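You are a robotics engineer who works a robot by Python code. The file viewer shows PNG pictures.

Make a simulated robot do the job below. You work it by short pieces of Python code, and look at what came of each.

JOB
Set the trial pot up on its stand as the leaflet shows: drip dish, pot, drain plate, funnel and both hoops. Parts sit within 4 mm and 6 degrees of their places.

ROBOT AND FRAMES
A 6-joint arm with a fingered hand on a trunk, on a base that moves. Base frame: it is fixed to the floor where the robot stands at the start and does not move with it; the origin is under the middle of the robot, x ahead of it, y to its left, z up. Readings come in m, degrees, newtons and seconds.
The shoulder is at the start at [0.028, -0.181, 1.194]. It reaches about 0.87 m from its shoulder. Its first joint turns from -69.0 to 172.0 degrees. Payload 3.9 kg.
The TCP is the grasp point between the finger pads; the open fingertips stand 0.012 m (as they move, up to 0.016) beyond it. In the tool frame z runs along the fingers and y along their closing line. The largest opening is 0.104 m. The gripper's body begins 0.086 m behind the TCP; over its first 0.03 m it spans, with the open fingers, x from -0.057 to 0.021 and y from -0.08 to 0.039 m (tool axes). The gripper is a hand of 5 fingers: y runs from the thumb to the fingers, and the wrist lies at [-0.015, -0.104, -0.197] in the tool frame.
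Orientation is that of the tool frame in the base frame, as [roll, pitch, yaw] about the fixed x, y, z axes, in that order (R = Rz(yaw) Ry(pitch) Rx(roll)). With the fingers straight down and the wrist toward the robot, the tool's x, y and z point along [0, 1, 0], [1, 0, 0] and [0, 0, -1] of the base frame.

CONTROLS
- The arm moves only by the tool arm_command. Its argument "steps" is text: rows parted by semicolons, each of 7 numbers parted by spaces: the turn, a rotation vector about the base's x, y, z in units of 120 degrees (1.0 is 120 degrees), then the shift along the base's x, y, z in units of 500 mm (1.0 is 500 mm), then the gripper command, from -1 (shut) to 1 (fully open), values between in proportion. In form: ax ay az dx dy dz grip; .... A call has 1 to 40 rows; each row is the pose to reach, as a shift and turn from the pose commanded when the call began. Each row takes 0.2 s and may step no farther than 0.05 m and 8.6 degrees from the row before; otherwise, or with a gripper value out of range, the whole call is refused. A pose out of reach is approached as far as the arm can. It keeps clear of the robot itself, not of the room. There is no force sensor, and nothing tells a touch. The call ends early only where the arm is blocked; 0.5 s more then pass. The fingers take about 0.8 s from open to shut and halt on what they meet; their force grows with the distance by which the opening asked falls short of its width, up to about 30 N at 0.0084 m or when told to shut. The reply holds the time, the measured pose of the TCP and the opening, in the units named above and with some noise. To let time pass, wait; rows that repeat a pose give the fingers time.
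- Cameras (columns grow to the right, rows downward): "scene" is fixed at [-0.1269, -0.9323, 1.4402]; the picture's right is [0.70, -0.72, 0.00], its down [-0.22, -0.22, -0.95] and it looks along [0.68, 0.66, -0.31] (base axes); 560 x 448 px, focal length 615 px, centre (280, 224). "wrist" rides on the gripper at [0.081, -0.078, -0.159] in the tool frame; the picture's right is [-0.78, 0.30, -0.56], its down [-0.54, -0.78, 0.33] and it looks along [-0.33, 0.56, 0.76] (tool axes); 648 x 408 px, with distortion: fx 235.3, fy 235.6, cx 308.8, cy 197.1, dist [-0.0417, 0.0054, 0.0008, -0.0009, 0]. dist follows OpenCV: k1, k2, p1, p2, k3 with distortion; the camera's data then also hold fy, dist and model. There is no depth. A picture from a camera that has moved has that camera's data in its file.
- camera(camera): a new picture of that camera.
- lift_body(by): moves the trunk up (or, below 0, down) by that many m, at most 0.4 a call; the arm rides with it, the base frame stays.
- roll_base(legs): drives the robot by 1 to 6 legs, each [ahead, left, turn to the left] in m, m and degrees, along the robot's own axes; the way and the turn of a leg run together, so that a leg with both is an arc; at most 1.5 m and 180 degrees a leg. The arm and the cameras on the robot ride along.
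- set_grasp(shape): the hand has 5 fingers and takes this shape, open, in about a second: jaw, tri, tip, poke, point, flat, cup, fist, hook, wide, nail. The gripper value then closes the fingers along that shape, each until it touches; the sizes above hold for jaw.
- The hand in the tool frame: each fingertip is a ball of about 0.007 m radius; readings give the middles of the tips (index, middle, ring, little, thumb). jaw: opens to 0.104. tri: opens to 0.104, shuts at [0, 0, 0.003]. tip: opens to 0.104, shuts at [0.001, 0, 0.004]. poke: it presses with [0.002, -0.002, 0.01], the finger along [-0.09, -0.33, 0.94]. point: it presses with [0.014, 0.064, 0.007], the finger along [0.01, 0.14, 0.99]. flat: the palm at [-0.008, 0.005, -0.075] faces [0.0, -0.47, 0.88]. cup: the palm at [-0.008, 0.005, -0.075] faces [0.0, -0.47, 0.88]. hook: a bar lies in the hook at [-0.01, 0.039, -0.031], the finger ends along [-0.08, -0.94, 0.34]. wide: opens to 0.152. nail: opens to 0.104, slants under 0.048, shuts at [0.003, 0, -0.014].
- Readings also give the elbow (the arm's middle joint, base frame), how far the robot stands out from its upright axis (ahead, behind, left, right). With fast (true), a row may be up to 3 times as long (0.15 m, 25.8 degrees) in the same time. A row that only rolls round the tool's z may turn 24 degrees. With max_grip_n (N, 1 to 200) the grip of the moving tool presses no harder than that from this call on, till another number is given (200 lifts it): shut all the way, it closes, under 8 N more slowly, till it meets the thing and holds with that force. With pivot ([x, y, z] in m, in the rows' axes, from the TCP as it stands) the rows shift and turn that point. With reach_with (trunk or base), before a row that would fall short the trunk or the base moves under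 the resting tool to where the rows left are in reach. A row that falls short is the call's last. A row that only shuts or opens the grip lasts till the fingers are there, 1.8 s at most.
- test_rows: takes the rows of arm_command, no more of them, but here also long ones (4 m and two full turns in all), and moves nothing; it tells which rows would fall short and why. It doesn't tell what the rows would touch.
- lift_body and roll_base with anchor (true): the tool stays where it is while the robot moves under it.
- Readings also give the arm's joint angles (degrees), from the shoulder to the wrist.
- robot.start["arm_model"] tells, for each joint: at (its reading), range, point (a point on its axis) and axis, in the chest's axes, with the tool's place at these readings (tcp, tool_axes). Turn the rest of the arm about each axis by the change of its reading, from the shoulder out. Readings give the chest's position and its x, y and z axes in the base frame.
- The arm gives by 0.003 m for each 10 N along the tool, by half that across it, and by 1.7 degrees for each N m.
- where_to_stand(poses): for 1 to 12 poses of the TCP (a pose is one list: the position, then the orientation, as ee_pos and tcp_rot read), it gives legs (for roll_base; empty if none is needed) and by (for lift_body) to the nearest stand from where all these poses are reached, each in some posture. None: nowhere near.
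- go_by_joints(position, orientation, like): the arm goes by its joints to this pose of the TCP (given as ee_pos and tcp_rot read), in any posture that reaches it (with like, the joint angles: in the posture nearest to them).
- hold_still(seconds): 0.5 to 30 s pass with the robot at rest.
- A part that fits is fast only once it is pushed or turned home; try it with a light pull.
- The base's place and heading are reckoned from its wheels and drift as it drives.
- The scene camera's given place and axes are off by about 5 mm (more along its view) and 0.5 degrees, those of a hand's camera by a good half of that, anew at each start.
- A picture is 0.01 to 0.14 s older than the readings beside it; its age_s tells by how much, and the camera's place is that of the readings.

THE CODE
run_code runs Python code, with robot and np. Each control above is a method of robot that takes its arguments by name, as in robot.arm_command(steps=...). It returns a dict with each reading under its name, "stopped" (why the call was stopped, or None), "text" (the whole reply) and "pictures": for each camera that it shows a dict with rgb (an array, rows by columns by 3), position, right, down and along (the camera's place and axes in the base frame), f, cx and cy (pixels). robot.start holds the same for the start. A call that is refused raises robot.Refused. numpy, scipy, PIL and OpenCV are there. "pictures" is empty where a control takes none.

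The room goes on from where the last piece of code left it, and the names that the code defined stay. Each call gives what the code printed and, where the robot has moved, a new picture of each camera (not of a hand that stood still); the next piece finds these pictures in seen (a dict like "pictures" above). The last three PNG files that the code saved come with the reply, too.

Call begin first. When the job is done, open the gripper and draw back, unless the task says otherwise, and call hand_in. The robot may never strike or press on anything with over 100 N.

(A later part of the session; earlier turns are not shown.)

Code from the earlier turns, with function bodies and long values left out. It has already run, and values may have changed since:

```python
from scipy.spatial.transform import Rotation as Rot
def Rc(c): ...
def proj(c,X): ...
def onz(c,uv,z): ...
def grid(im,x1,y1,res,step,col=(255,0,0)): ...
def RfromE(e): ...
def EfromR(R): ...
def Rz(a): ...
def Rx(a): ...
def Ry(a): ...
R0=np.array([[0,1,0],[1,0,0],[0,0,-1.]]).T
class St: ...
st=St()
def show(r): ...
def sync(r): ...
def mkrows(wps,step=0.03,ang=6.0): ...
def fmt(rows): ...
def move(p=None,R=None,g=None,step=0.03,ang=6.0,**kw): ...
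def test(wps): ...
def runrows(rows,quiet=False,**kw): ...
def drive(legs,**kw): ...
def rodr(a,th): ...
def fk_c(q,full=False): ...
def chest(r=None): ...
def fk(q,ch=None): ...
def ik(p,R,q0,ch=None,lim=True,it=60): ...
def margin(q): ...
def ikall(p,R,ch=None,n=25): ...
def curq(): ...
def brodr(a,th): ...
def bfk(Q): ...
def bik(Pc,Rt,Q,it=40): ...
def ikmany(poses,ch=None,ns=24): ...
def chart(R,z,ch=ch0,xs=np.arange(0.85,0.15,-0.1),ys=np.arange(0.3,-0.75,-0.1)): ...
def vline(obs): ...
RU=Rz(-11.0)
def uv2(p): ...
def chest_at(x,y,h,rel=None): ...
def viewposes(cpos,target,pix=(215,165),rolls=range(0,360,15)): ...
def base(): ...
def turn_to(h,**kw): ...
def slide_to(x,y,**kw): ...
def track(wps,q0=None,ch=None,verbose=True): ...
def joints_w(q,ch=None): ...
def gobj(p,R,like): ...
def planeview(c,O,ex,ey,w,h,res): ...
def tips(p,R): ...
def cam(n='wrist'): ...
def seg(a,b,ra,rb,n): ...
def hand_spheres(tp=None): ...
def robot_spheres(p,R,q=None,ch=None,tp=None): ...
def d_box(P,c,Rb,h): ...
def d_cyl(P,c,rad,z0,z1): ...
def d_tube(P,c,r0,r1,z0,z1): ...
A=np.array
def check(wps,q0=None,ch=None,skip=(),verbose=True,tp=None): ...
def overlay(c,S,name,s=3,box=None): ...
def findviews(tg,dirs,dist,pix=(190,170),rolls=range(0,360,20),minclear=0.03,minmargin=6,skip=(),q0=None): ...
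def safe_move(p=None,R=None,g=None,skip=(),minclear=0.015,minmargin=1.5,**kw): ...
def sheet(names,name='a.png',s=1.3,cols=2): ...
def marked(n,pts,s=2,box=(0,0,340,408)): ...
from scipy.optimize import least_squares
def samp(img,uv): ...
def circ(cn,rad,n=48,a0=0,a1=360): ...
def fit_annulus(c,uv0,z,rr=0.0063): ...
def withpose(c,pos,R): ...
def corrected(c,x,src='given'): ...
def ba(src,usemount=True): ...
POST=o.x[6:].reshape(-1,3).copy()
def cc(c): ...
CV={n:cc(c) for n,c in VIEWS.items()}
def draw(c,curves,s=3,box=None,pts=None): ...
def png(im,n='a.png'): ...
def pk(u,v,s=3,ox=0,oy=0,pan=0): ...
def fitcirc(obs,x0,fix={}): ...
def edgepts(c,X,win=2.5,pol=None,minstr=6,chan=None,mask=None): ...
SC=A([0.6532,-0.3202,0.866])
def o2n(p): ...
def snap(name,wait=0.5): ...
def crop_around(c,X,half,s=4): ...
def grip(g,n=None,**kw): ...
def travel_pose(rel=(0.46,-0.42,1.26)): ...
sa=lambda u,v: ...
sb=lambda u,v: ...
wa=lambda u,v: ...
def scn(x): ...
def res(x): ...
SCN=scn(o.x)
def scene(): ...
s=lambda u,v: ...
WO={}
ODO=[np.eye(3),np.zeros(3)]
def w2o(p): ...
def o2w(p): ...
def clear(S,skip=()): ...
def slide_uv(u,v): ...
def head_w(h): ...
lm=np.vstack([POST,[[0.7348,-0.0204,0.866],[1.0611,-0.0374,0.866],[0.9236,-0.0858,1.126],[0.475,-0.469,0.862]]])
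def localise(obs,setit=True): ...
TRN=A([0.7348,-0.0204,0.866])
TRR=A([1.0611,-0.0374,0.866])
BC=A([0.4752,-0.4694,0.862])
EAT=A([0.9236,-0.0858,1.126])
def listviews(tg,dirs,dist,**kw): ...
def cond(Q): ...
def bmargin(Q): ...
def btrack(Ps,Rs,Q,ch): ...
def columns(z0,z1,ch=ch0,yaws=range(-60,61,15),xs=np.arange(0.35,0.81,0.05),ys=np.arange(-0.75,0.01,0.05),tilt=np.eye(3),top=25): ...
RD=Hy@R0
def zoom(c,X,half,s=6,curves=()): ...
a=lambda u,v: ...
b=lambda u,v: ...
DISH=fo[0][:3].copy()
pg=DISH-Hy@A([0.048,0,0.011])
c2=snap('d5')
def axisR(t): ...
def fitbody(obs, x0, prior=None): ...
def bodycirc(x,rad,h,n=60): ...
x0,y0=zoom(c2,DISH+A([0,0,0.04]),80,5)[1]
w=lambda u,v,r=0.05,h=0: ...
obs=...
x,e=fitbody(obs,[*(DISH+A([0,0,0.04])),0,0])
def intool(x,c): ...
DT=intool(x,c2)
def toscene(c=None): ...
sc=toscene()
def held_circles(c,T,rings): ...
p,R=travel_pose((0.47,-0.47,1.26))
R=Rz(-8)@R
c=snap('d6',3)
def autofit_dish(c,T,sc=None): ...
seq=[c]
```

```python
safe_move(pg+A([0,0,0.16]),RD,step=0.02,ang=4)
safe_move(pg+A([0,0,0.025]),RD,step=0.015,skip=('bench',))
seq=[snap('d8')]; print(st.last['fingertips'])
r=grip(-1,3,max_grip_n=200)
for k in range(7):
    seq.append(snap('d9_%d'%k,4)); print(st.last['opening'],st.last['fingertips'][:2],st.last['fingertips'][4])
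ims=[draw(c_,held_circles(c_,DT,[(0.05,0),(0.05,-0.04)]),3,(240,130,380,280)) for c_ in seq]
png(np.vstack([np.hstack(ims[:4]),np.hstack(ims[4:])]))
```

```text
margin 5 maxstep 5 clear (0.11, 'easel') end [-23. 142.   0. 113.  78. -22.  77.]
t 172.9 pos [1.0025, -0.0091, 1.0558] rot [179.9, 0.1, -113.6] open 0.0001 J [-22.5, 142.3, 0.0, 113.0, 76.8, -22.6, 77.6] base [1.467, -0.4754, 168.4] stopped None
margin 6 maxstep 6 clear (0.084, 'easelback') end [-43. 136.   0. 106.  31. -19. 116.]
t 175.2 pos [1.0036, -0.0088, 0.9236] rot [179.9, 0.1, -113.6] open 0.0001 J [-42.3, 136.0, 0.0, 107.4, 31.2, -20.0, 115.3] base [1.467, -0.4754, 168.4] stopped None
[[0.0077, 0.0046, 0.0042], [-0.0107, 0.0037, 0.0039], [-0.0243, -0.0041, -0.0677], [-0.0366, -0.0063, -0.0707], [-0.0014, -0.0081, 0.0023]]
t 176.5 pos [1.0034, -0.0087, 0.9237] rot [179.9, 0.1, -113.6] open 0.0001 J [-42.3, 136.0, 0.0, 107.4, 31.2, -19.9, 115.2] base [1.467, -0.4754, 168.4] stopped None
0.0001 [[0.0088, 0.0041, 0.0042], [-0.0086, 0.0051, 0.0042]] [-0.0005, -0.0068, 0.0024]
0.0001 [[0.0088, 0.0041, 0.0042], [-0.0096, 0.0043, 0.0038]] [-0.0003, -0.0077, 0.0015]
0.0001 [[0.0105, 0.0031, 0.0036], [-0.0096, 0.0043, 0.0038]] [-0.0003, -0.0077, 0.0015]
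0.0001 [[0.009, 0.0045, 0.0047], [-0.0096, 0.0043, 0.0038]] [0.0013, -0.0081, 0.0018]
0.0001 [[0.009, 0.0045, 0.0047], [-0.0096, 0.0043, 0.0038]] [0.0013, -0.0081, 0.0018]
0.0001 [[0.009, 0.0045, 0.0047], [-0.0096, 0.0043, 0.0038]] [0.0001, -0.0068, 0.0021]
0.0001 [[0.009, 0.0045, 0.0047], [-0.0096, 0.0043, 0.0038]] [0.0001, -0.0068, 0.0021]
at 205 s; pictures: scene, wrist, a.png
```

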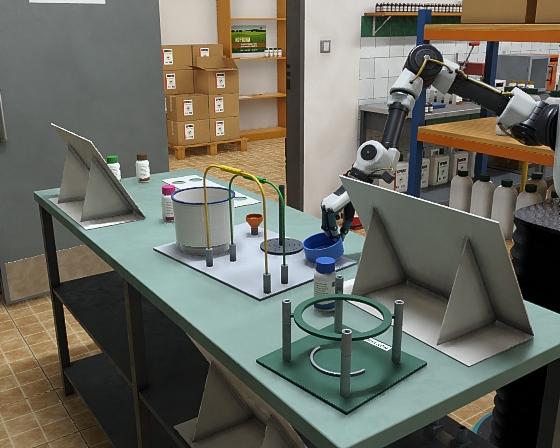

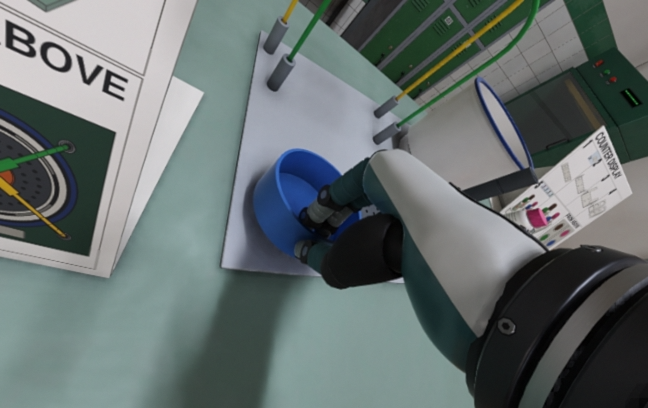

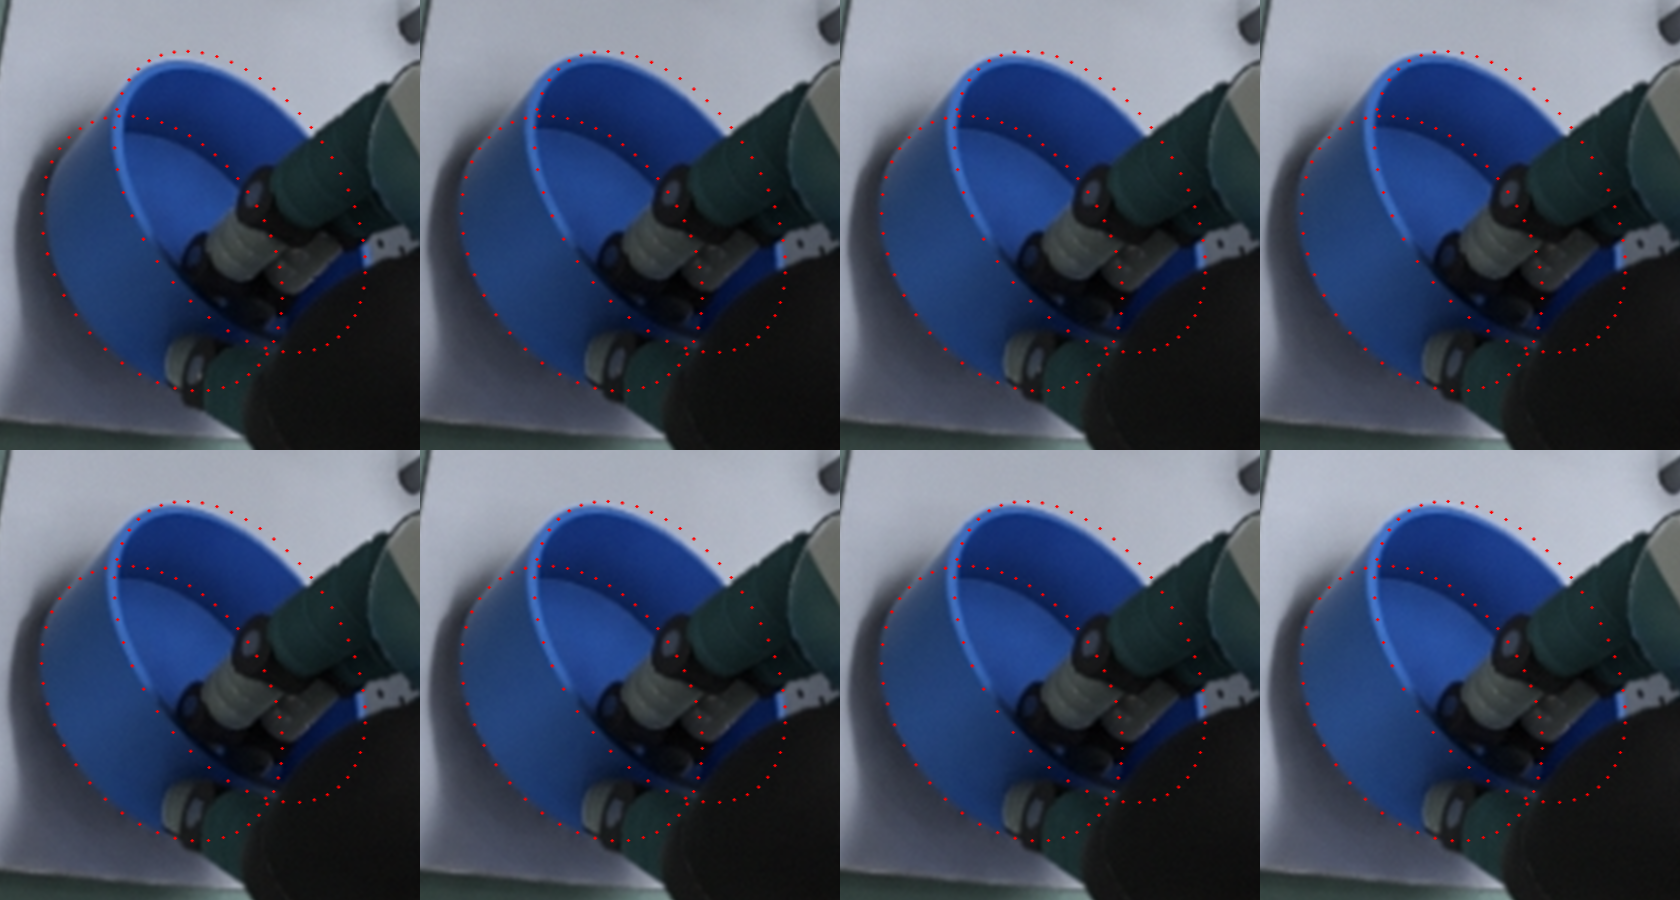

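```python
safe_move(pg+A([0,0,0.16]),RD,step=0.02,skip=('bench',),quiet=True)
p,R=travel_pose((0.47,-0.47,1.26)); R=Rz(-8)@R
safe_move(p,R,step=0.02,ang=4)
for k in ['dish']: WO.pop(k,None)
slide_uv(1.57,-0.77); slide_uv(1.15,-0.77); head_w(110)
c=snap('C0')
png(draw(c,[w2o(lm)]+held_circles(c,DT,[(0.05,0)]),2.5))
```

```text
margin 5 maxstep 6 clear (0.12, 'easel') end [  3. 139.   0.  93. 131. -51.  13.]
t 209.6 pos [1.1011, 0.0814, 1.2605] rot [179.9, 0.2, -109.5] open 0.0001 J [4.0, 139.2, 0.0, 93.9, 130.6, -50.9, 13.5] base [1.467, -0.4754, 168.4] stopped None
t 213.2 pos [0.9639, -0.516, 1.2598] rot [-180.0, 0.0, -109.4] open 0.0001 J [3.8, 139.1, 0.0, 93.5, 130.9, -51.0, 13.2] base [1.3355, -1.0732, 168.4] stopped None
t 216.6 pos [0.5559, -0.446, 1.2605] rot [179.9, 0.1, -108.9] open 0.0001 J [4.0, 139.3, 0.0, 93.7, 130.9, -51.0, 13.3] base [0.928, -1.0005, 168.8] stopped None
t 219.6 pos [1.209, -0.395, 1.2598] rot [180.0, 0.1, -168.2] open 0.0001 J [3.8, 139.3, 0.0, 93.6, 131.0, -50.9, 13.3] base [0.9253, -0.9975, 109.7] stopped None
at 220 s; pictures: scene, wrist, a.png
```

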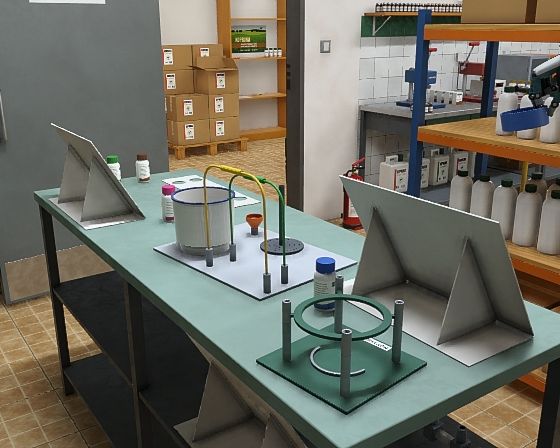

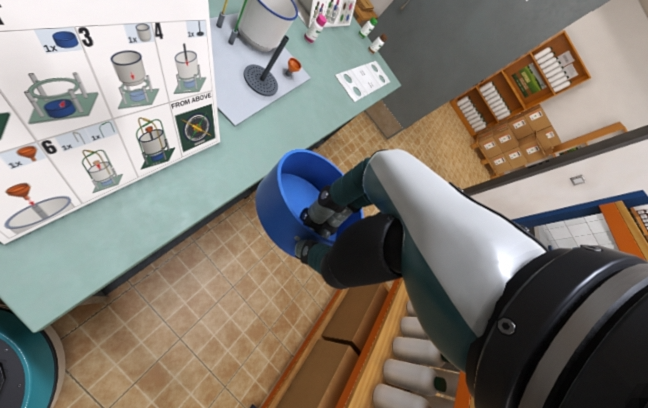

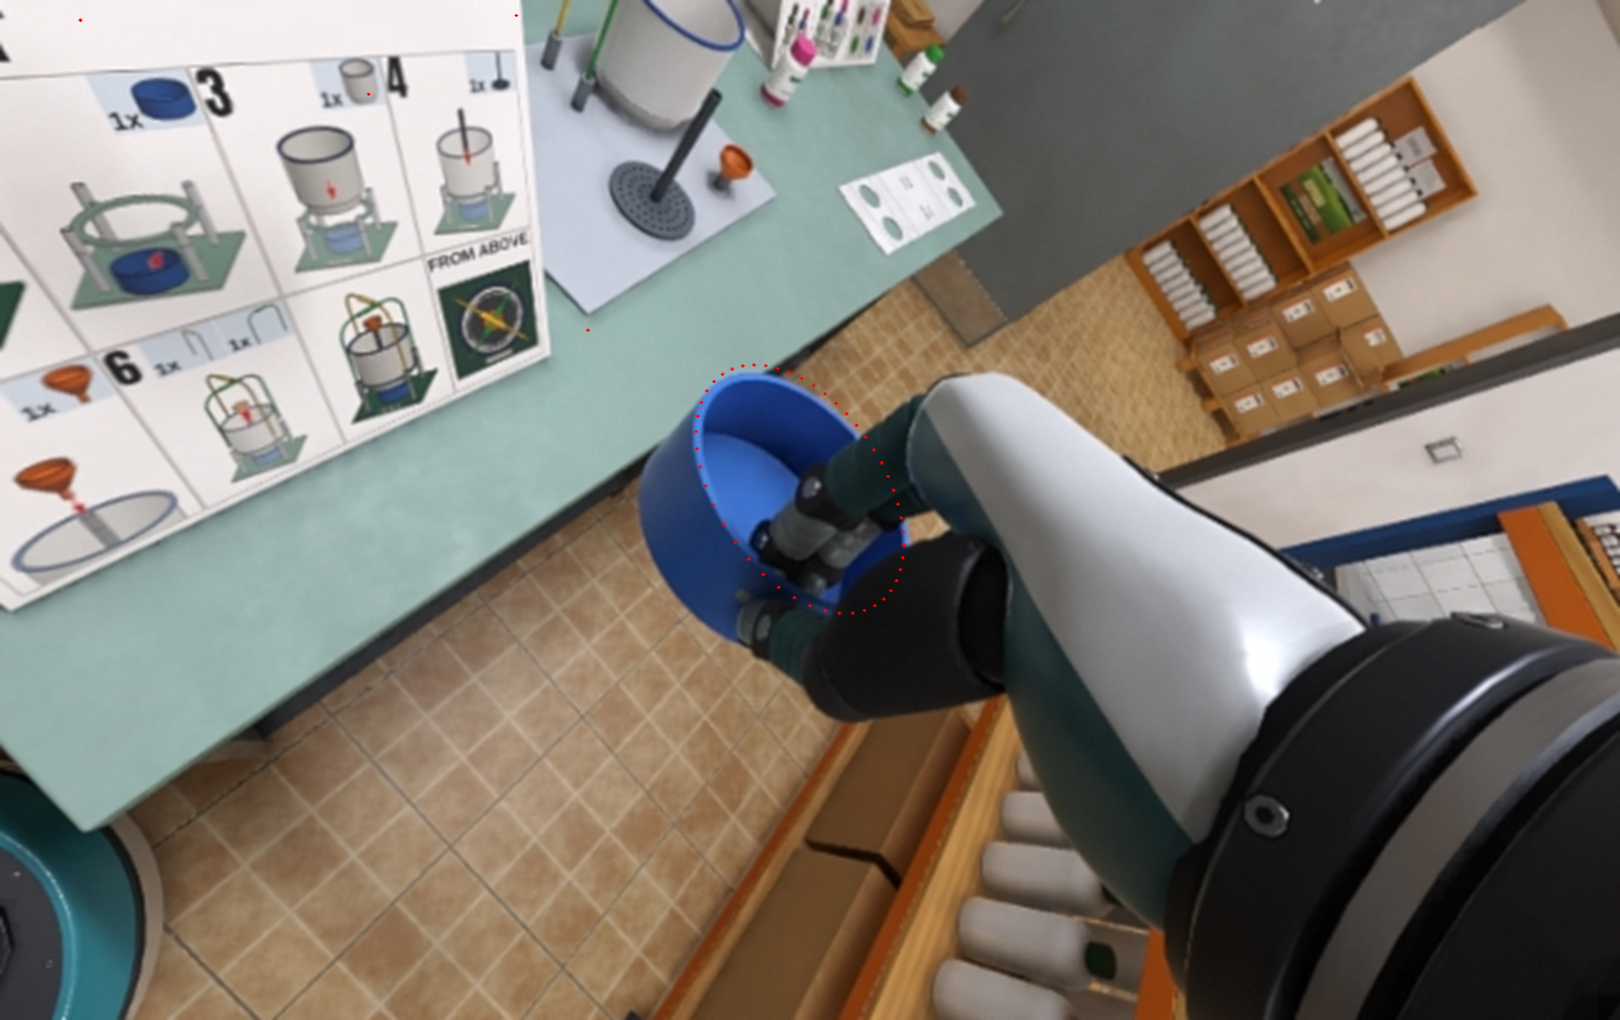

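```python
print('leg',RU.T@o2w(onz(CV['B0'],wa(540,272),0)),RU.T@o2w(onz(CV['B0'],wa(517,228),0)),RU.T@o2w(onz(CV['B0'],wa(255,235),0)),RU.T@o2w(onz(CV['B0'],wa(15,398),0)))
def chest_rel(r=None):
    r=r or st.last; c,C=chest(r); b=A(r['robot x, y, heading']); Hb=Rz(b[2]); return Hb.T@(c-np.r_[b[:2],0]),Hb.T@C
def dense(wps,step=0.025,ang=7):
    out=[wps[0]]
    for (p0,Ra),(p,R) in zip(wps[:-1],wps[1:]):
        p0=A(p0,float);p=A(p,float); rv=Rot.from_matrix(R@Ra.T).as_rotvec(); n=max(1,int(np.ceil(max(np.linalg.norm(p-p0)/step,np.degrees(np.linalg.norm(rv))/ang))))
        out+=[(p0+(p-p0)*i/n,Rot.from_rotvec(rv*i/n).as_matrix()@Ra) for i in range(1,n+1)]
    return out
def best_stand(wps,us,vs,hs,rel=None,top=12,filt=None,ns=8,skip=None,dzs=(0,)):
    rel=rel or chest_rel(); path=dense(wps)
    cand=[(u,v,h,dz) for u in us for v in vs for h in hs for dz in dzs]
    B=A([RU@A([u,v,dz]) for u,v,h,dz in cand]); H=A([Rz(c_[2]) for c_ in cand])
    def relp(p,R,idx): return np.einsum('nji,nj->ni',H[idx],A(p)-B[idx]),H[idx].transpose(0,2,1)@R
    allidx=np.arange(len(cand)); P0,Rr=relp(*path[0],allidx)
    o=ikmany(list(zip(P0,Rr)),rel,ns)
    L=[(i,q) for i,so in enumerate(o) for q in so if filt is None or filt(q)]
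    if not L: print('none'); return []
    idx=A([i for i,_ in L]); Q=A([q for _,q in L])
    pr=[relp(p,R,idx) for p,R in path]
    ok,mm,cn,Qs=btrack([a for a,b in pr],[b for a,b in pr],Q,rel)
    sc=np.where(ok,np.minimum(mm/22,cn/0.055),-1); out=[]
    for k in np.argsort(-sc)[:top]:
        if sc[k]<0: break
        i=idx[k]; ch=(B[i]+H[i]@rel[0],H[i]@rel[1]); cl=''
        if skip is not None:
            cl=(9,'')
            for (p,R),Qk in zip(path,Qs):
                S=robot_spheres(A(p),R,Qk[k],ch); cl=min(cl,min([(round(float((f(S[:,:3])-S[:,3]).min()),3),kk) for kk,f in WO.items() if kk not in skip]))
        print(np.round(cand[i],2),'m%.0f c%.3f'%(mm[k],cn[k]),Qs[0][k].round(0).astype(int),Qs[-1][k].round(0).astype(int),cl); out.append((cand[i],Qs[0][k]))
    return out
Rp=Rz(-2)@R0
_=best_stand([([0.6,-0.31,1.2],Rp),([0.61,-0.315,1.0],Rp),([0.64,-0.31,0.89],Rp)],np.arange(0.0,0.26,0.05),np.arange(-0.4,0.41,0.1),range(-20,71,10),filt=lambda q:q[1]>80 and q[4]>0,skip=('stand','bench'))
```

```text
leg [-0.37108864 -0.68160199  0.00104877] [-0.45653561 -0.80327406  0.00104877] [ 2.43549769e-02 -1.17272451e+00  1.04877403e-03] [ 5.58553767e-01 -1.18744256e+00  1.04877403e-03]
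[ 0.   0.1 10.   0. ] m13 c0.022 [ -4 134   0  92 123 -45  19] [-48 123   0  89  47  -7  85] (0.16, 'easelback')
[ 0.   0.3 60.   0. ] m12 c0.022 [  79  123    0   29   44 -100  -41] [132 115   0  22  -1 -75 -64] (0.16, 'easelback')
[ 0.1 -0.1 20.   0. ] m7 c0.037 [ 14 138   0 128 101 -50  66] [-39 117   0 123  26 -42 113] (0.16, 'easelback')
[5.e-02 3.e-01 7.e+01 0.e+00] m7 c0.033 [  85  137    0   32   41 -106  -45] [128 129   0  34   8 -84 -66] (0.16, 'easelback')
[0.1 0.1 0.  0. ] m5 c0.029 [  2 142   0 109 126 -38  23] [-45 125   0 104  19 -13 108] (0.16, 'easelback')
[ 0.05 -0.1  20.    0.  ] m5 c0.063 [  5 142   0 118 105 -44  59] [-43 125   0 112  28 -31 117] (0.16, 'easelback')
[  0.25   0.3  -20.     0.  ] m11 c0.012 [  1 136   0  97 146 -47 -18] [-42 122   0 105  65  -2  44] (0.16, 'easelback')
[ 0.05 -0.   10.    0.  ] m3 c0.043 [  0 144   0 111 117 -38  40] [-46 128   0 104  24 -19 114] (0.16, 'easelback')
[ 0.05 -0.2  30.    0.  ] m3 c0.069 [  5 144   0 120 102 -48  72] [-42 126   0 115  32 -39 123] (0.16, 'easelback')
[ 0.  -0.2 30.   0. ] m2 c0.068 [ -3 145   0 110 106 -45  65] [-46 131   0 104  37 -29 121] (0.16, 'easelback')
[ 0.  -0.4 50.   0. ] m1 c0.083 [ -8 146   0 103 104 -54  80] [-48 132   0 100  52 -36 124] (0.16, 'easelback')
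[ 0.1 -0.2 30.   0. ] m1 c0.054 [ 11 146   0 130 102 -50  78] [-40 121   0 125  29 -48 124] (0.16, 'easelback')
at 220 s; pictures: none, as the robot has not moved
```

```python
_=best_stand([([0.61,-0.315,1.07],Rp),([0.61,-0.315,1.0],Rp),([0.64,-0.31,0.89],Rp)],np.arange(0.02,0.26,0.04),np.arange(-0.4,0.41,0.05),range(-20,71,10),filt=lambda q:q[1]>80 and q[4]>0,skip=('stand','bench'),ns=6)
```

```text
[ 2.0e-02 -3.5e-01  5.0e+01  0.0e+00] m23 c0.053 [ -2 110   0 121  66 -73  93] [-39 117   0 109  44 -47 118] (0.16, 'easelback')
[ 0.06 -0.   10.    0.  ] m21 c0.046 [ -8 122   0 121  75 -41  65] [-44 126   0 107  24 -21 113] (0.16, 'easelback')
[ 2.e-02 -2.e-01  3.e+01  0.e+00] m18 c0.073 [-10 126   0 122  70 -49  88] [-45 129   0 109  35 -33 122] (0.16, 'easelback')
[ 0.02 -0.05 20.    0.  ] m25 c0.045 [  0 108   0 119  71 -57  63] [-41 118   0 106  34 -27 103] (0.16, 'easelback')
[ 2.0e-02 -2.5e-01  4.0e+01  0.0e+00] m20 c0.039 [  2 105   0 124  64 -73  84] [-38 115   0 112  39 -45 113] (0.16, 'easelback')
[ 2.e-02 -4.e-01  5.e+01  0.e+00] m16 c0.088 [-15 131   0 115  75 -55 102] [-46 131   0 104  50 -39 127] (0.16, 'easelback')
[ 0.06 -0.4  50.    0.  ] m15 c0.089 [-12 132   0 123  74 -58 108] [-44 131   0 112  46 -45 133] (0.16, 'easelback')
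[ 0.1 -0.  10.   0. ] m14 c0.037 [  3 107   0 130  69 -58  63] [-40 118   0 116  25 -30 105] (0.16, 'easelback')
[ 0.06 -0.2  30.    0.  ] m14 c0.067 [ -5 121   0 130  67 -58  91] [-42 125   0 117  32 -41 123] (0.16, 'easelback')
[0.14 0.05 0.   0.  ] m13 c0.045 [ -4 120   0 130  73 -41  63] [-43 126   0 115  15 -23 114] (0.16, 'easelback')
[ 0.1  -0.05 10.    0.  ] m13 c0.059 [ -7 128   0 131  68 -41  80] [-44 131   0 116  19 -29 124] (0.16, 'easelback')
[ 0.02  0.1  10.    0.  ] m22 c0.031 [ -4 110   0 106  85 -46  39] [-44 119   0  95  45 -12  83] (0.16, 'easelback')
at 220 s; pictures: none, as the robot has not moved
```

```python
slide_uv(0.1,-0.78); slide_uv(0.07,-0.03); head_w(15)
c=snap('C1')
png(draw(c,[w2o(lm)]+held_circles(c,DT,[(0.05,0)]),2.5))
```

```text
t 225.9 pos [0.1874, -0.1896, 1.2581] rot [180.0, 0.2, -167.6] open 0.0001 J [3.8, 139.4, 0.0, 93.6, 131.0, -50.9, 13.3] base [-0.0875, -0.7974, 110.3] stopped None
t 231.2 pos [0.2971, 0.5536, 1.2595] rot [-179.9, 0.1, -167.3] open 0.0001 J [3.8, 139.3, 0.0, 93.5, 131.0, -50.9, 13.2] base [0.0244, -0.0517, 110.5] stopped None
t 235.5 pos [0.6048, -0.3757, 1.2601] rot [179.9, 0.0, 98.0] open 0.0001 J [3.8, 139.3, 0.0, 93.6, 131.0, -50.9, 13.3] base [0.0236, -0.0525, 15.8] stopped None
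at 236 s; pictures: scene, wrist, a.png
```

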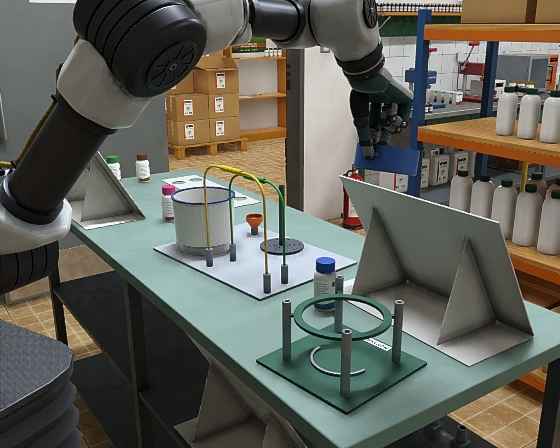

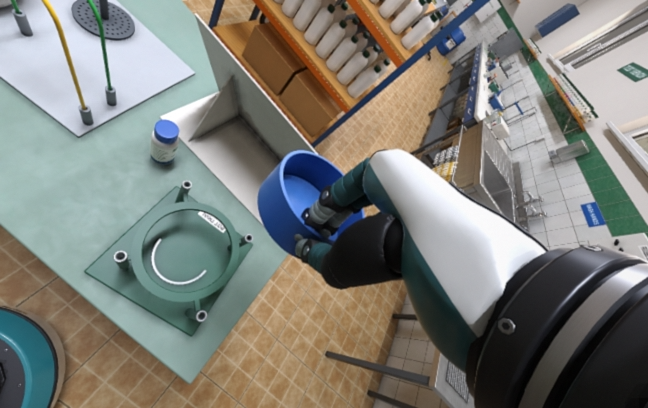

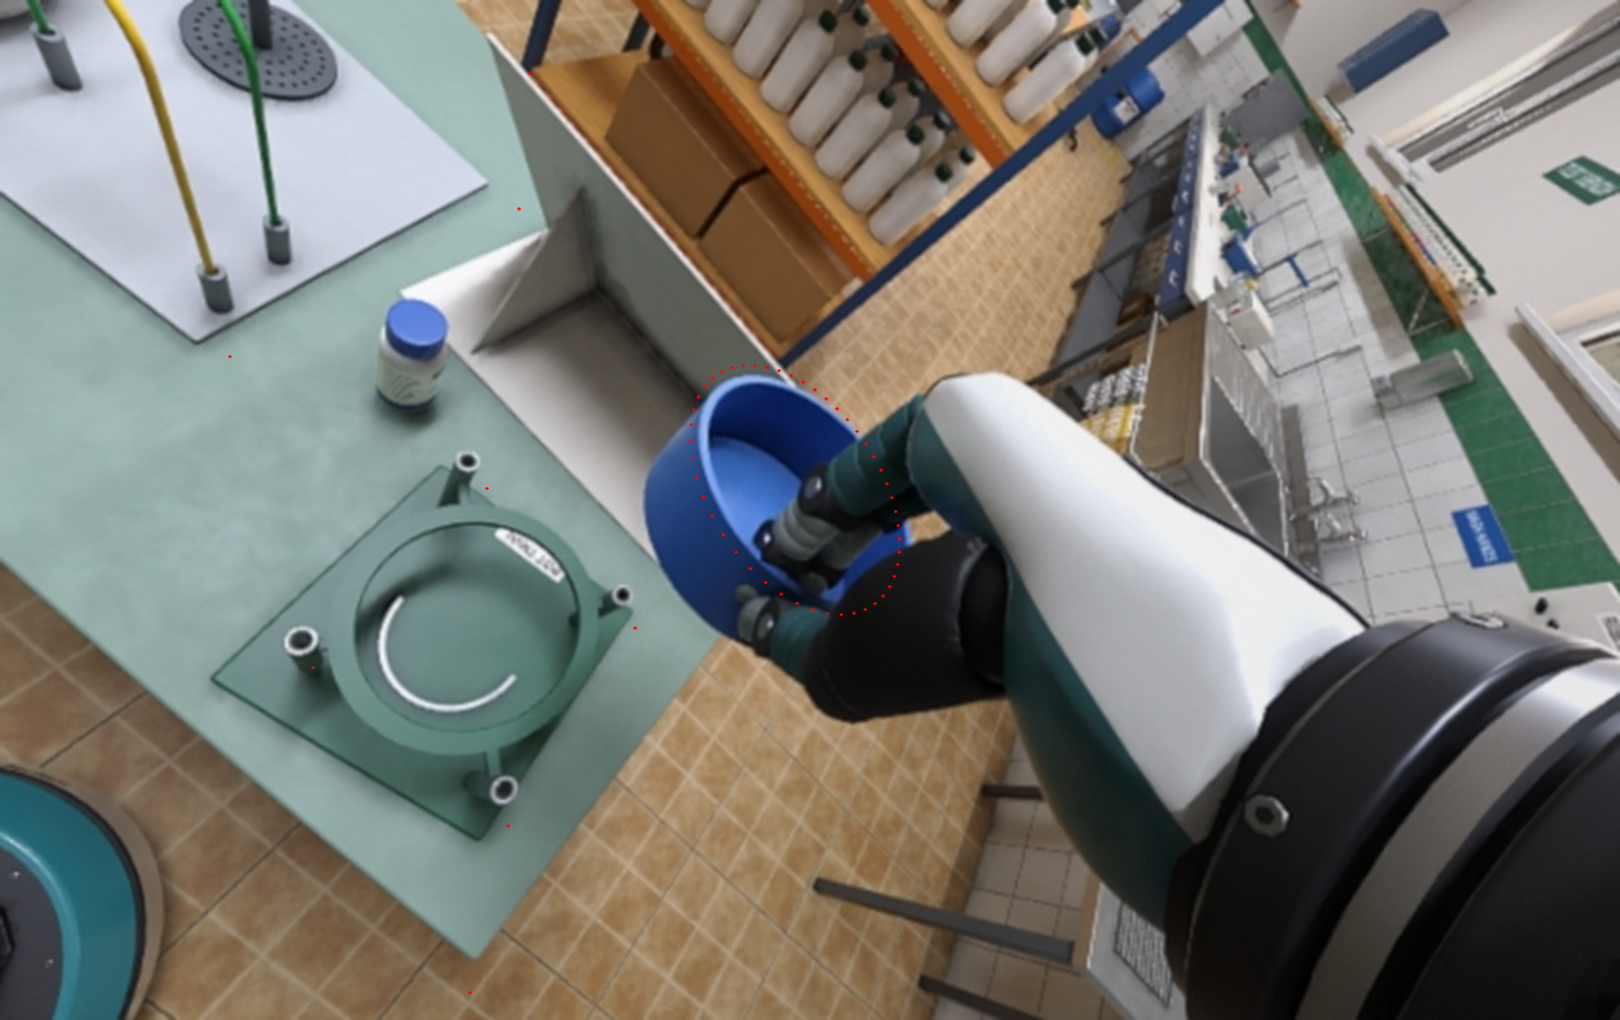

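```python
localise([(c,POST[0],wa(504,789)),(c,POST[1],wa(623,594)),(c,POST[2],wa(467,461)),(c,POST[3],wa(301,641)),(c,TRN,wa(197,341)),(c,TRR,wa(486,183)),(c,EAT,wa(490,33)),(c,BC,wa(472,958))])
def auto_posts(c,ks=range(4),verbose=True):
    obs=[]
    for k in ks:
        uv0=proj(c,w2o(POST[k]))[0]
        if not(8<uv0[0]<640 and 8<uv0[1]<400): continue
        uv,dx,s=fit_annulus(c,uv0,w2o(POST[k])[2],0.0064)
        if verbose: print(k,dx.round(1),round(s))
        if s>90: obs.append((c,POST[k],uv))
    return obs
obsC=auto_posts(c)
def oR(R): return ODO[0]@R
safe_move(w2o([0.6,-0.34,1.15]),oR(Rz(0)@R0),step=0.02,ang=4)
safe_move(w2o([0.612,-0.32,1.07]),oR(Rp),step=0.02,ang=4)
c=snap('C2'); obsC+=auto_posts(c)
png(draw(c,[w2o(POST),w2o(circ([*SC[:2],0.96],0.073))]+held_circles(c,DT,[(0.05,0),(0.05,-0.04)]),4,(100,60,420,360)))
sc=toscene(); png(draw(sc,[w2o(POST)]+held_circles(c,DT,[(0.05,0),(0.05,-0.04)]),6,(270,190,430,350)),'b.png')
```

```text
odo [-0.0475 -0.0196 -0.    ] 1.92 res [ 0.   0.4 -0.1  0.2 -0.1 -0.3 -0.7 -0.   0.2 -0.8  0.6  0.  -0.4  0.5
  1.8 -0.2 -0. ]
0 [0.2 0.2] 129
1 [0.3 0.2] 103
2 [ 0.5 -0.5] 127
3 [ 0.9 -0. ] 170
margin 11 maxstep 6 clear (0.151, 'stand') end [ 17. 109.   0. 122.  85. -66.  50.]
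t 237.9 pos [0.564, -0.3393, 1.1505] rot [-179.7, 0.0, 92.0] open 0.0001 J [15.3, 111.5, 0.0, 122.4, 86.3, -63.3, 50.9] base [0.0236, -0.0525, 15.9] stopped None
margin 18 maxstep 5 clear (0.071, 'stand') end [  5. 103.   0. 126.  69. -62.  62.]
t 239.4 pos [0.575, -0.3187, 1.0682] rot [179.9, -0.1, 90.1] open 0.0001 J [4.6, 103.4, 0.0, 126.8, 68.6, -61.8, 62.2] base [0.0236, -0.0525, 15.9] stopped None
0 [ 1.9 -0.5] 63
1 [8.6 5.2] 11
2 [ 1.2 -0.7] 144
3 [ 1.4 -0.4] 224
at 240 s; pictures: scene, wrist, a.png, b.png
```

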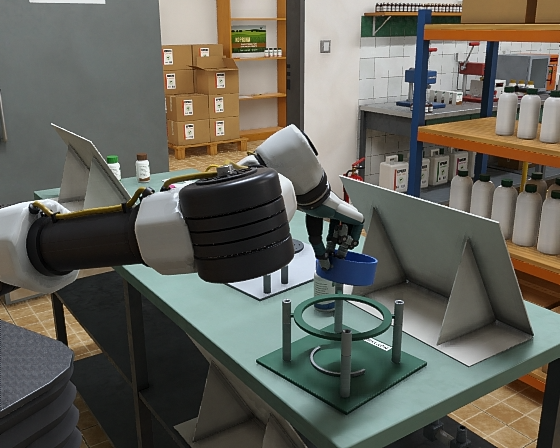

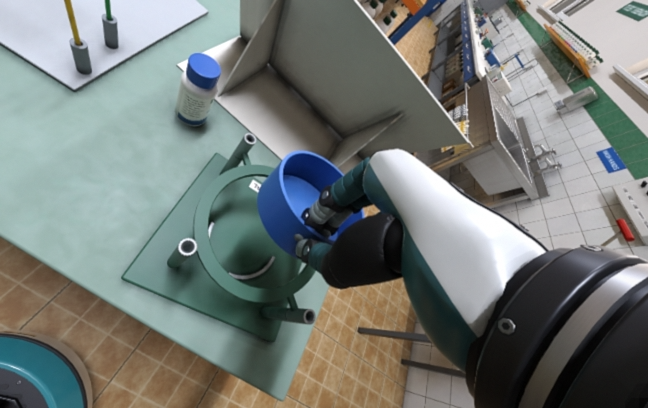

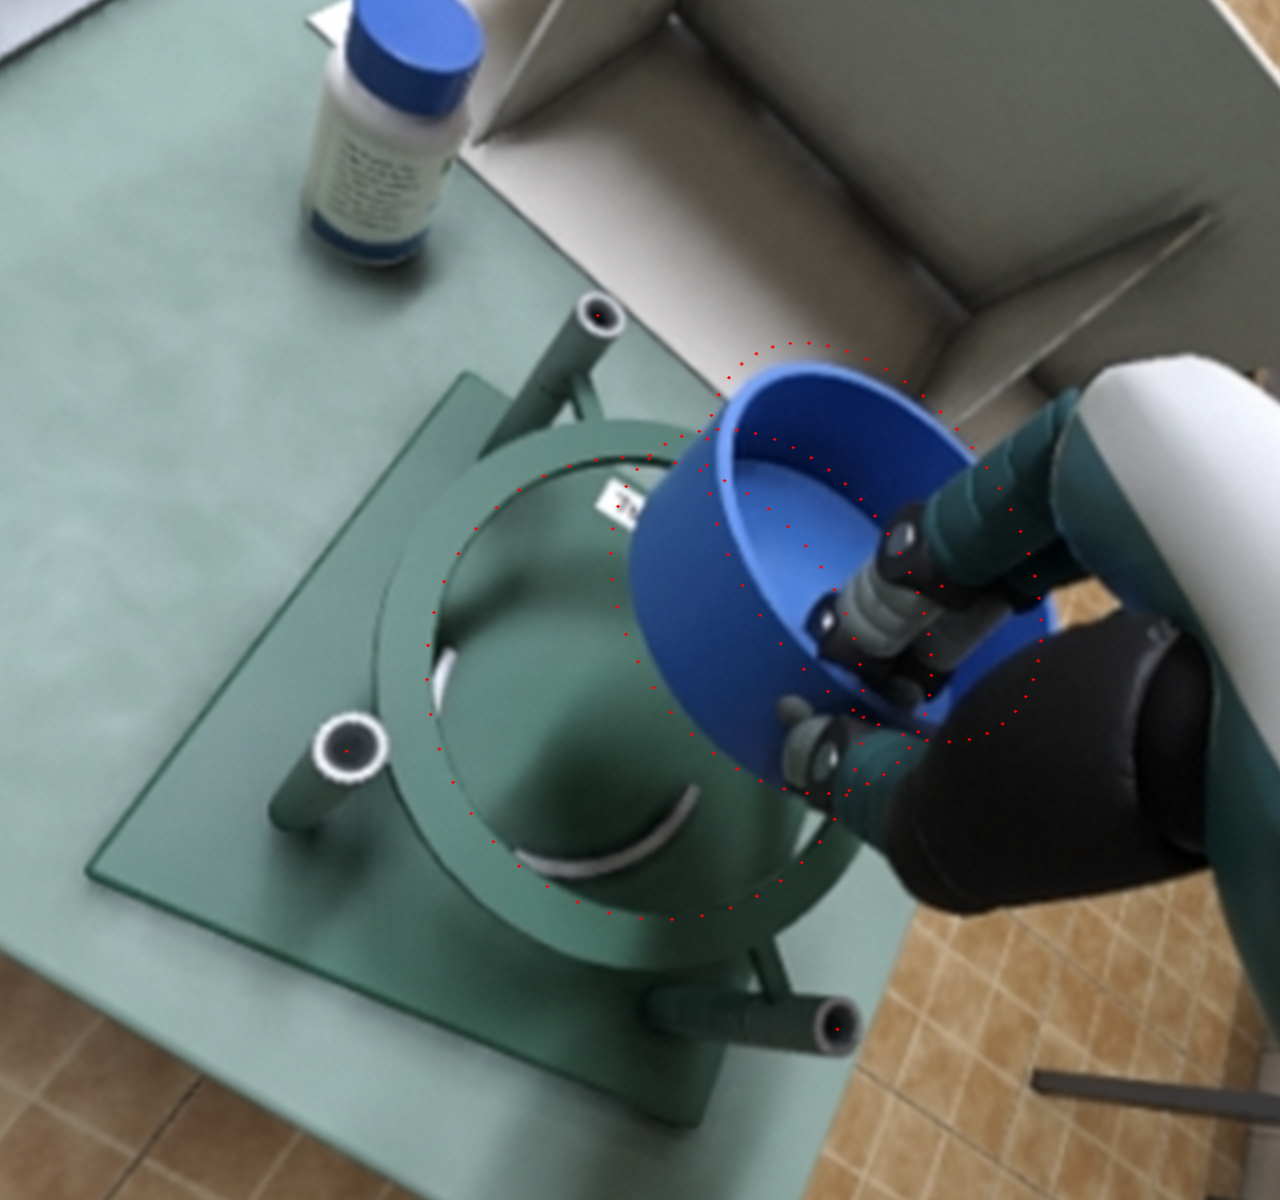

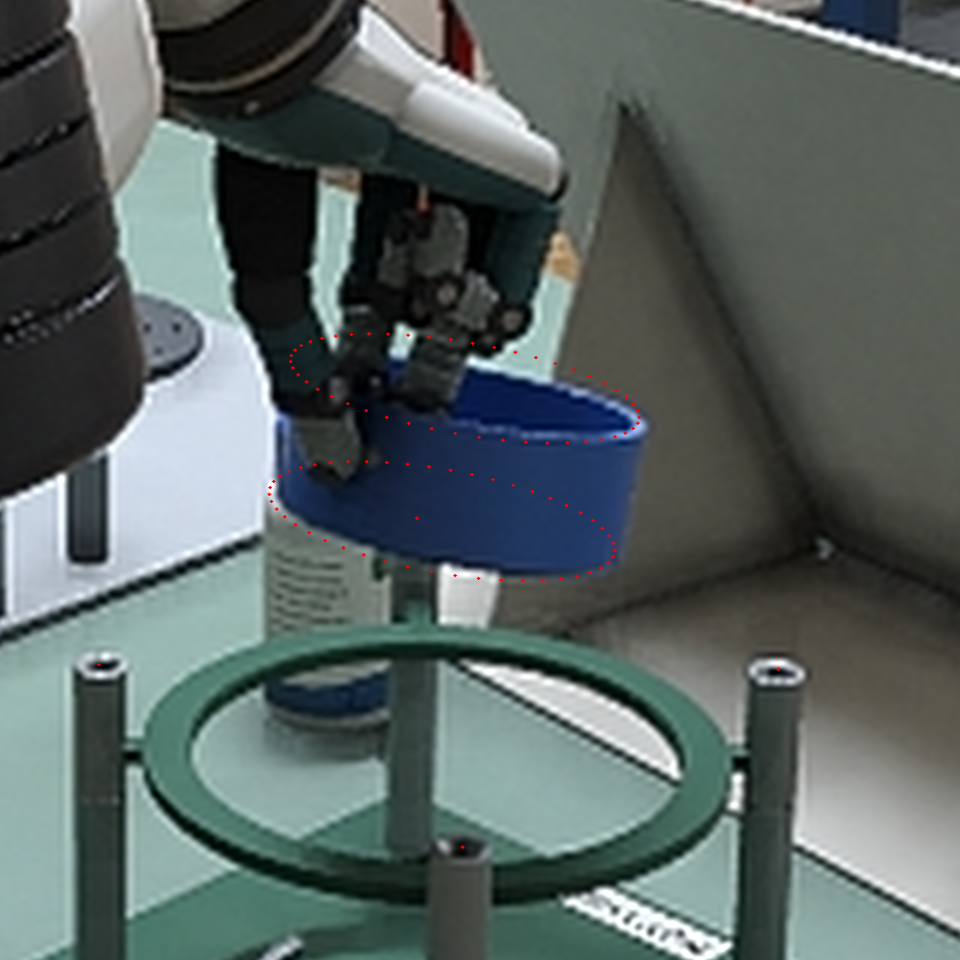

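```python
localise(obsC+[(CV['C1'],TRN,wa(197,341)),(CV['C1'],TRR,wa(486,183))])
sc=toscene(sc)
w=lambda u,v,r=0.05,h=0:(c,pk(u,v,4,100,60),r,h); s=lambda u,v,r=0.05,h=0:(sc,pk(u,v,6,270,190),r,h)
obs=[w(717,450),w(810,360),w(900,388),w(970,455),w(740,385),w(735,560),w(1057,610),w(800,650),w(628,570,.05,-.04),w(680,700,.05,-.04),w(770,785,.05,-.04),w(800,470,.047,-.037),w(870,517,.047,-.037),w(735,450,.047),w(810,375,.047),
 s(649,423),s(560,444),s(480,437),s(560,378),s(480,365),s(530,576,.05,-.04),s(612,556,.05,-.04),s(400,555,.05,-.04),s(310,520,.05,-.04)]
x,e=fitbody(obs,autofit_dish(c,DT)); print(e.round(1)); DT=intool(x,c); print(DT,np.degrees(np.arccos(-DT[1][2])))
def hand_spheres(tp=None):
    tp=np.array(st.last['fingertips'] if tp is None else tp); S=[]
    kn=A([[0.012,0.028,-0.08],[-0.008,0.029,-0.08],[-0.028,0.027,-0.08],[-0.046,0.022,-0.085]])
    for t,k in zip(tp[:4],kn):
        if t[2]<-0.04:
            pip=k+A([0,0.002,0.042]); dip=A([(t[0]+k[0])/2,0.002,pip[2]-0.001])
        else:
            pip=A([k[0],0.028+max(0,t[1]-0.004)*0.62,k[2]+0.042-max(0,t[1]-0.03)*0.3]); dip=(pip+t)/2+A([0,0.004,0])
        S+=seg(t,dip,0.008,0.009,3)+seg(dip,pip,0.009,0.011,3)+seg(pip,k,0.011,0.012,4)
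        S+=seg(k,[k[0]*0.5-0.008,-0.035,-0.12],0.013,0.022,4)
    t=tp[4]; ip=A([0,-0.016+0.63*t[1],-0.023]); mcp=A([0,-0.034+0.16*t[1],-0.052])
    S+=seg(t,ip,0.008,0.01,3)+seg(ip,mcp,0.01,0.012,4)+seg(mcp,[0,-0.037,-0.092],0.013,0.016,4)
    S+=seg([-0.015,-0.05,-0.125],[-0.015,-0.104,-0.197],0.04,0.058,4)
    S+=seg([0.02,-0.08,-0.165],[0.085,-0.085,-0.17],0.02,0.03,3)
    return np.array(S)
WO['ring']=lambda P:d_tube(P,SC,0.073,0.087,0.955,0.960)
WO['posts']=lambda P:np.min([d_cyl(P,p,0.008,0.86,0.986) for p in POST],0)
WO['baseplate']=lambda P:d_box(P,SC-A([0,0,0.003]),Rz(-2.4),A([0.11,0.11,0.003]))
WO.pop('stand')
overlay(sc,robot_spheres(st.p,st.R),'a.png',7,(280,170,400,290))
```

```text
odo [-0.0473 -0.0213 -0.0001] 2.04 res [ 0.7 -0.3  0.4 -0.2 -0.1 -0.2  0.1  0.3 -0.6  0.  -0.4  0.7  0.4 -0.8
  0.5 -0.2 -0.1]
[ 0.1  0.5  1.1 -0.6  0.7  1.7  0.9  0.5 -0.2 -1.5 -0.2 -0.2 -0.3 -1.1
 -0.8 -0.2  0.9  1.2  0.3 -0.4 -0.6 -1.9 -0.9 -1.5]
(array([-0.00382809,  0.04975726, -0.00056993]), array([ 0.01140675,  0.21953885, -0.97553707])) 12.699341265037532
at 240 s; pictures: a.png
```

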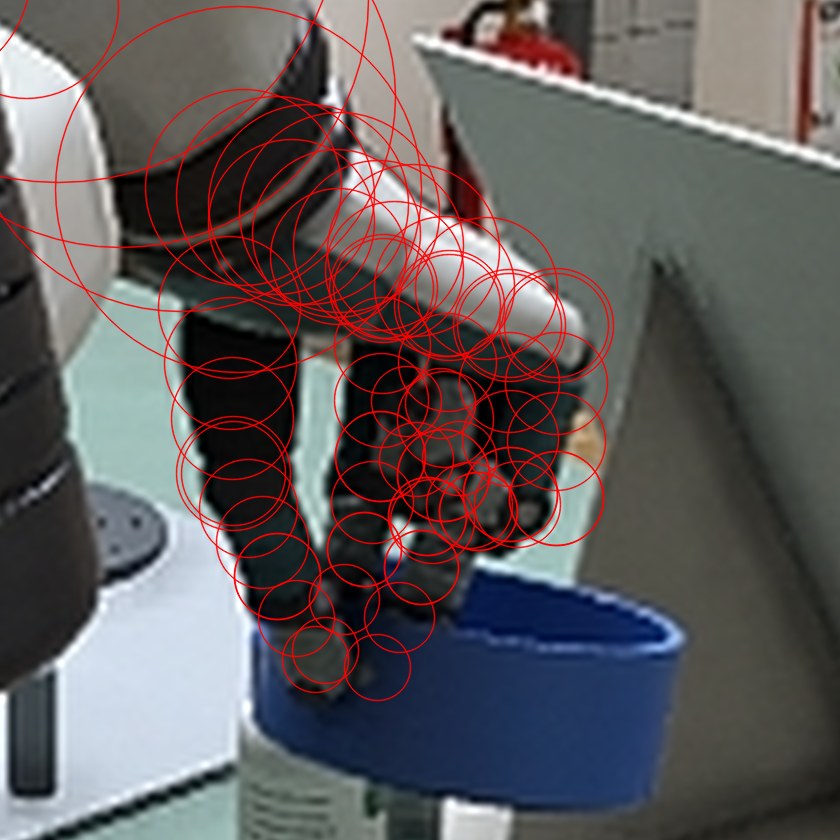

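```python
def body_pts(T,rings,n=36):
    R=Rot.align_vectors([T[1]],[[0,0,1]])[0].as_matrix(); return np.vstack([T[0]+circ([0,0,h],rad,n)@R.T for rad,h in rings])
DP=body_pts(DT,[(0.05,-h) for h in np.arange(0,0.041,0.005)])
Hs=hand_spheres()
plan=[]
for z in [1.03,1.0,0.98,0.96,0.95,0.94,0.93,0.92,0.91,0.90,0.895]:
    best=None
    for dx in np.arange(-0.06,0.001,0.002):
        for dy in np.arange(-0.005,0.021,0.0025):
            p=A([SC[0]+dx,SC[1]+dy,z]); Ph=p+Hs[:,:3]@Rp.T; Pd=p+DP@Rp.T
            a=min((WO['ring'](Ph)-Hs[:,3]).min(),(WO['posts'](Ph)-Hs[:,3]).min()); b=min(WO['ring'](Pd).min(),WO['posts'](Pd).min())
            s_=min(a,b)
            if best is None or s_>best[0]: best=(s_,dx,dy,a,b,Pd[:,2].min())
    print(z,np.round(best,4))
```

```text
1.03 [ 0.0372 -0.05    0.005   0.0613  0.0372  0.9806]
1.0 [ 0.0224 -0.042   0.005   0.0373  0.0224  0.9506]
0.98 [ 0.0202 -0.044   0.005   0.0207  0.0202  0.9306]
0.96 [ 0.0137 -0.038   0.005   0.0147  0.0137  0.9106]
0.95 [ 0.0145 -0.03    0.005   0.0159  0.0145  0.9006]
0.94 [ 0.0191 -0.02    0.005   0.0195  0.0191  0.8906]
0.93 [ 0.0229 -0.008   0.01    0.023   0.0229  0.8806]
0.92 [ 0.021  -0.004   0.01    0.021   0.0215  0.8706]
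0.91 [ 0.02   -0.002   0.01    0.02    0.0207  0.8606]
0.9 [ 0.0199 -0.002   0.01    0.0199  0.0207  0.8506]
0.895 [ 0.0197 -0.002   0.01    0.0197  0.0207  0.8456]
at 240 s; pictures: none, as the robot has not moved
```

```python
Ra=Rz(-2)
def SP(dx,dy,z): return w2o(np.r_[(SC+Ra@A([dx,dy,0]))[:2],z])
RP=oR(Rp)
def path_move(wps,skip=(),minclear=0.006,minmargin=1.5,step=0.008,ang=3,**kw):
    wps=[(A(w[0],float),w[1] if len(w)>1 and w[1] is not None else st.R,w[2] if len(w)>2 else st.g) for w in wps]
    mm,cc_,q,ms=check(wps,skip=skip)
    if mm<minmargin or cc_<minclear or ms>30: raise RuntimeError('path refused')
    r=runrows(mkrows(wps,step,ang),**kw)
    if st.fail: raise RuntimeError('move failed')
    return r
path_move([(SP(-0.044,0.005,1.0),RP),(SP(-0.044,0.005,0.98),RP),(SP(-0.038,0.005,0.96),RP),(SP(-0.03,0.005,0.95),RP),(SP(-0.02,0.005,0.94),RP),(SP(-0.012,0.007,0.925),RP)])
c=snap('C3'); sc=toscene()
png(draw(sc,held_circles(c,DT,[(0.05,0),(0.05,-0.04)]),6,(265,255,425,415)),'b.png')
```

```text
margin 17 maxstep 5 clear (0.015, 'ring') end [-31. 114.   0. 117.  39. -35.  91.]
t 245.3 pos [0.6053, -0.3116, 0.9238] rot [179.8, -0.1, 90.0] open 0.0001 J [-31.0, 114.3, 0.0, 117.6, 38.8, -35.2, 91.9] base [0.0236, -0.0525, 15.9] stopped None
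at 246 s; pictures: scene, wrist, b.png
```

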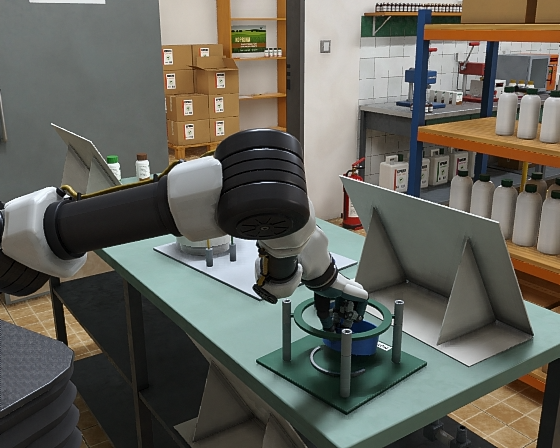

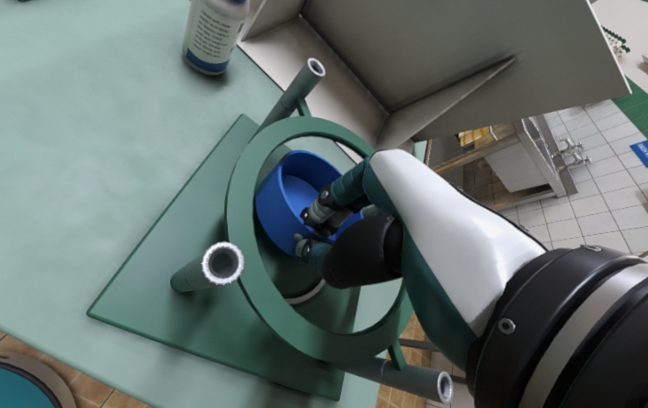

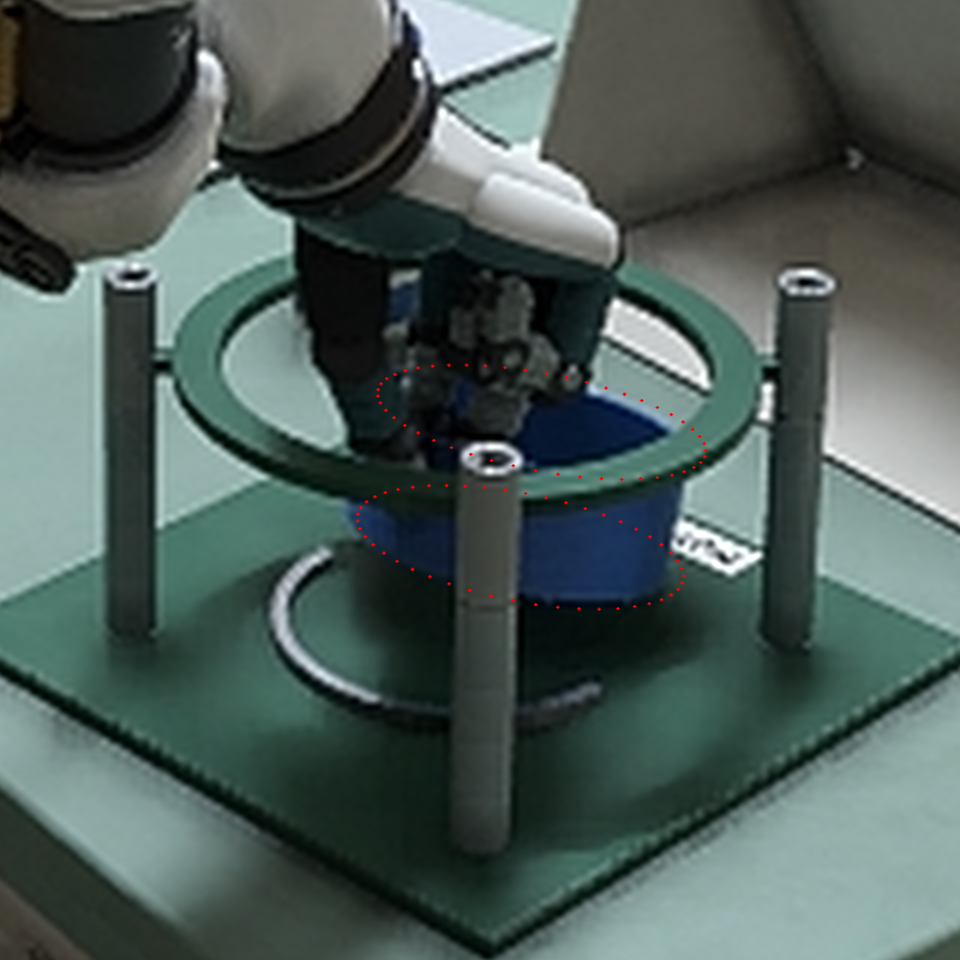

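```python
path_move([(SP(-0.014,0.006,0.912),RP)],step=0.004)
path_move([(SP(-0.014,0.006,0.898),RP)],step=0.003,max_grip_n=10)
c=snap('C4'); sc=toscene(); im1=draw(sc,[],5,(265,255,425,415))
runrows(mkrows([(st.p,st.R,-0.9)])+[(st.p,st.R,-0.8),(st.p,st.R,-0.7),(st.p,st.R,-0.7)])
c=snap('C5'); sc=toscene(); print(st.last['fingertips'])
png(np.hstack([im1,draw(sc,[w2o(circ([SC[0]+0.034,SC[1]+0.004,0.866],0.05))],5,(265,255,425,415))]),'b.png')
```

```text
margin 28 maxstep 3 clear (0.011, 'ring') end [-34. 114.   0. 116.  36. -34.  94.]
t 247.1 pos [0.6027, -0.3115, 0.9117] rot [179.8, -0.1, 90.0] open 0.0001 J [-33.3, 114.1, 0.0, 117.0, 35.2, -34.4, 94.8] base [0.0236, -0.0525, 15.9] stopped None
margin 29 maxstep 4 clear (0.009, 'ring') end [-37. 115.   0. 115.  31. -32.  99.]
t 248.6 pos [0.6043, -0.3128, 0.8971] rot [179.8, -0.1, 90.0] open 0.0001 J [-36.6, 115.2, 0.0, 115.6, 31.0, -32.6, 99.5] base [0.0236, -0.0525, 15.9] stopped None
t 251.3 pos [0.6042, -0.3128, 0.8973] rot [179.8, -0.1, 90.0] open 0.0153 J [-36.5, 115.2, 0.0, 115.6, 31.1, -32.6, 99.4] base [0.0236, -0.0525, 15.9] stopped None
[[0.0103, 0.0142, 0.0043], [-0.0091, 0.0142, 0.0035], [-0.0254, -0.0067, -0.0546], [-0.037, -0.0096, -0.0618], [-0.0007, -0.0153, 0.003]]
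at 252 s; pictures: scene, wrist, b.png
```

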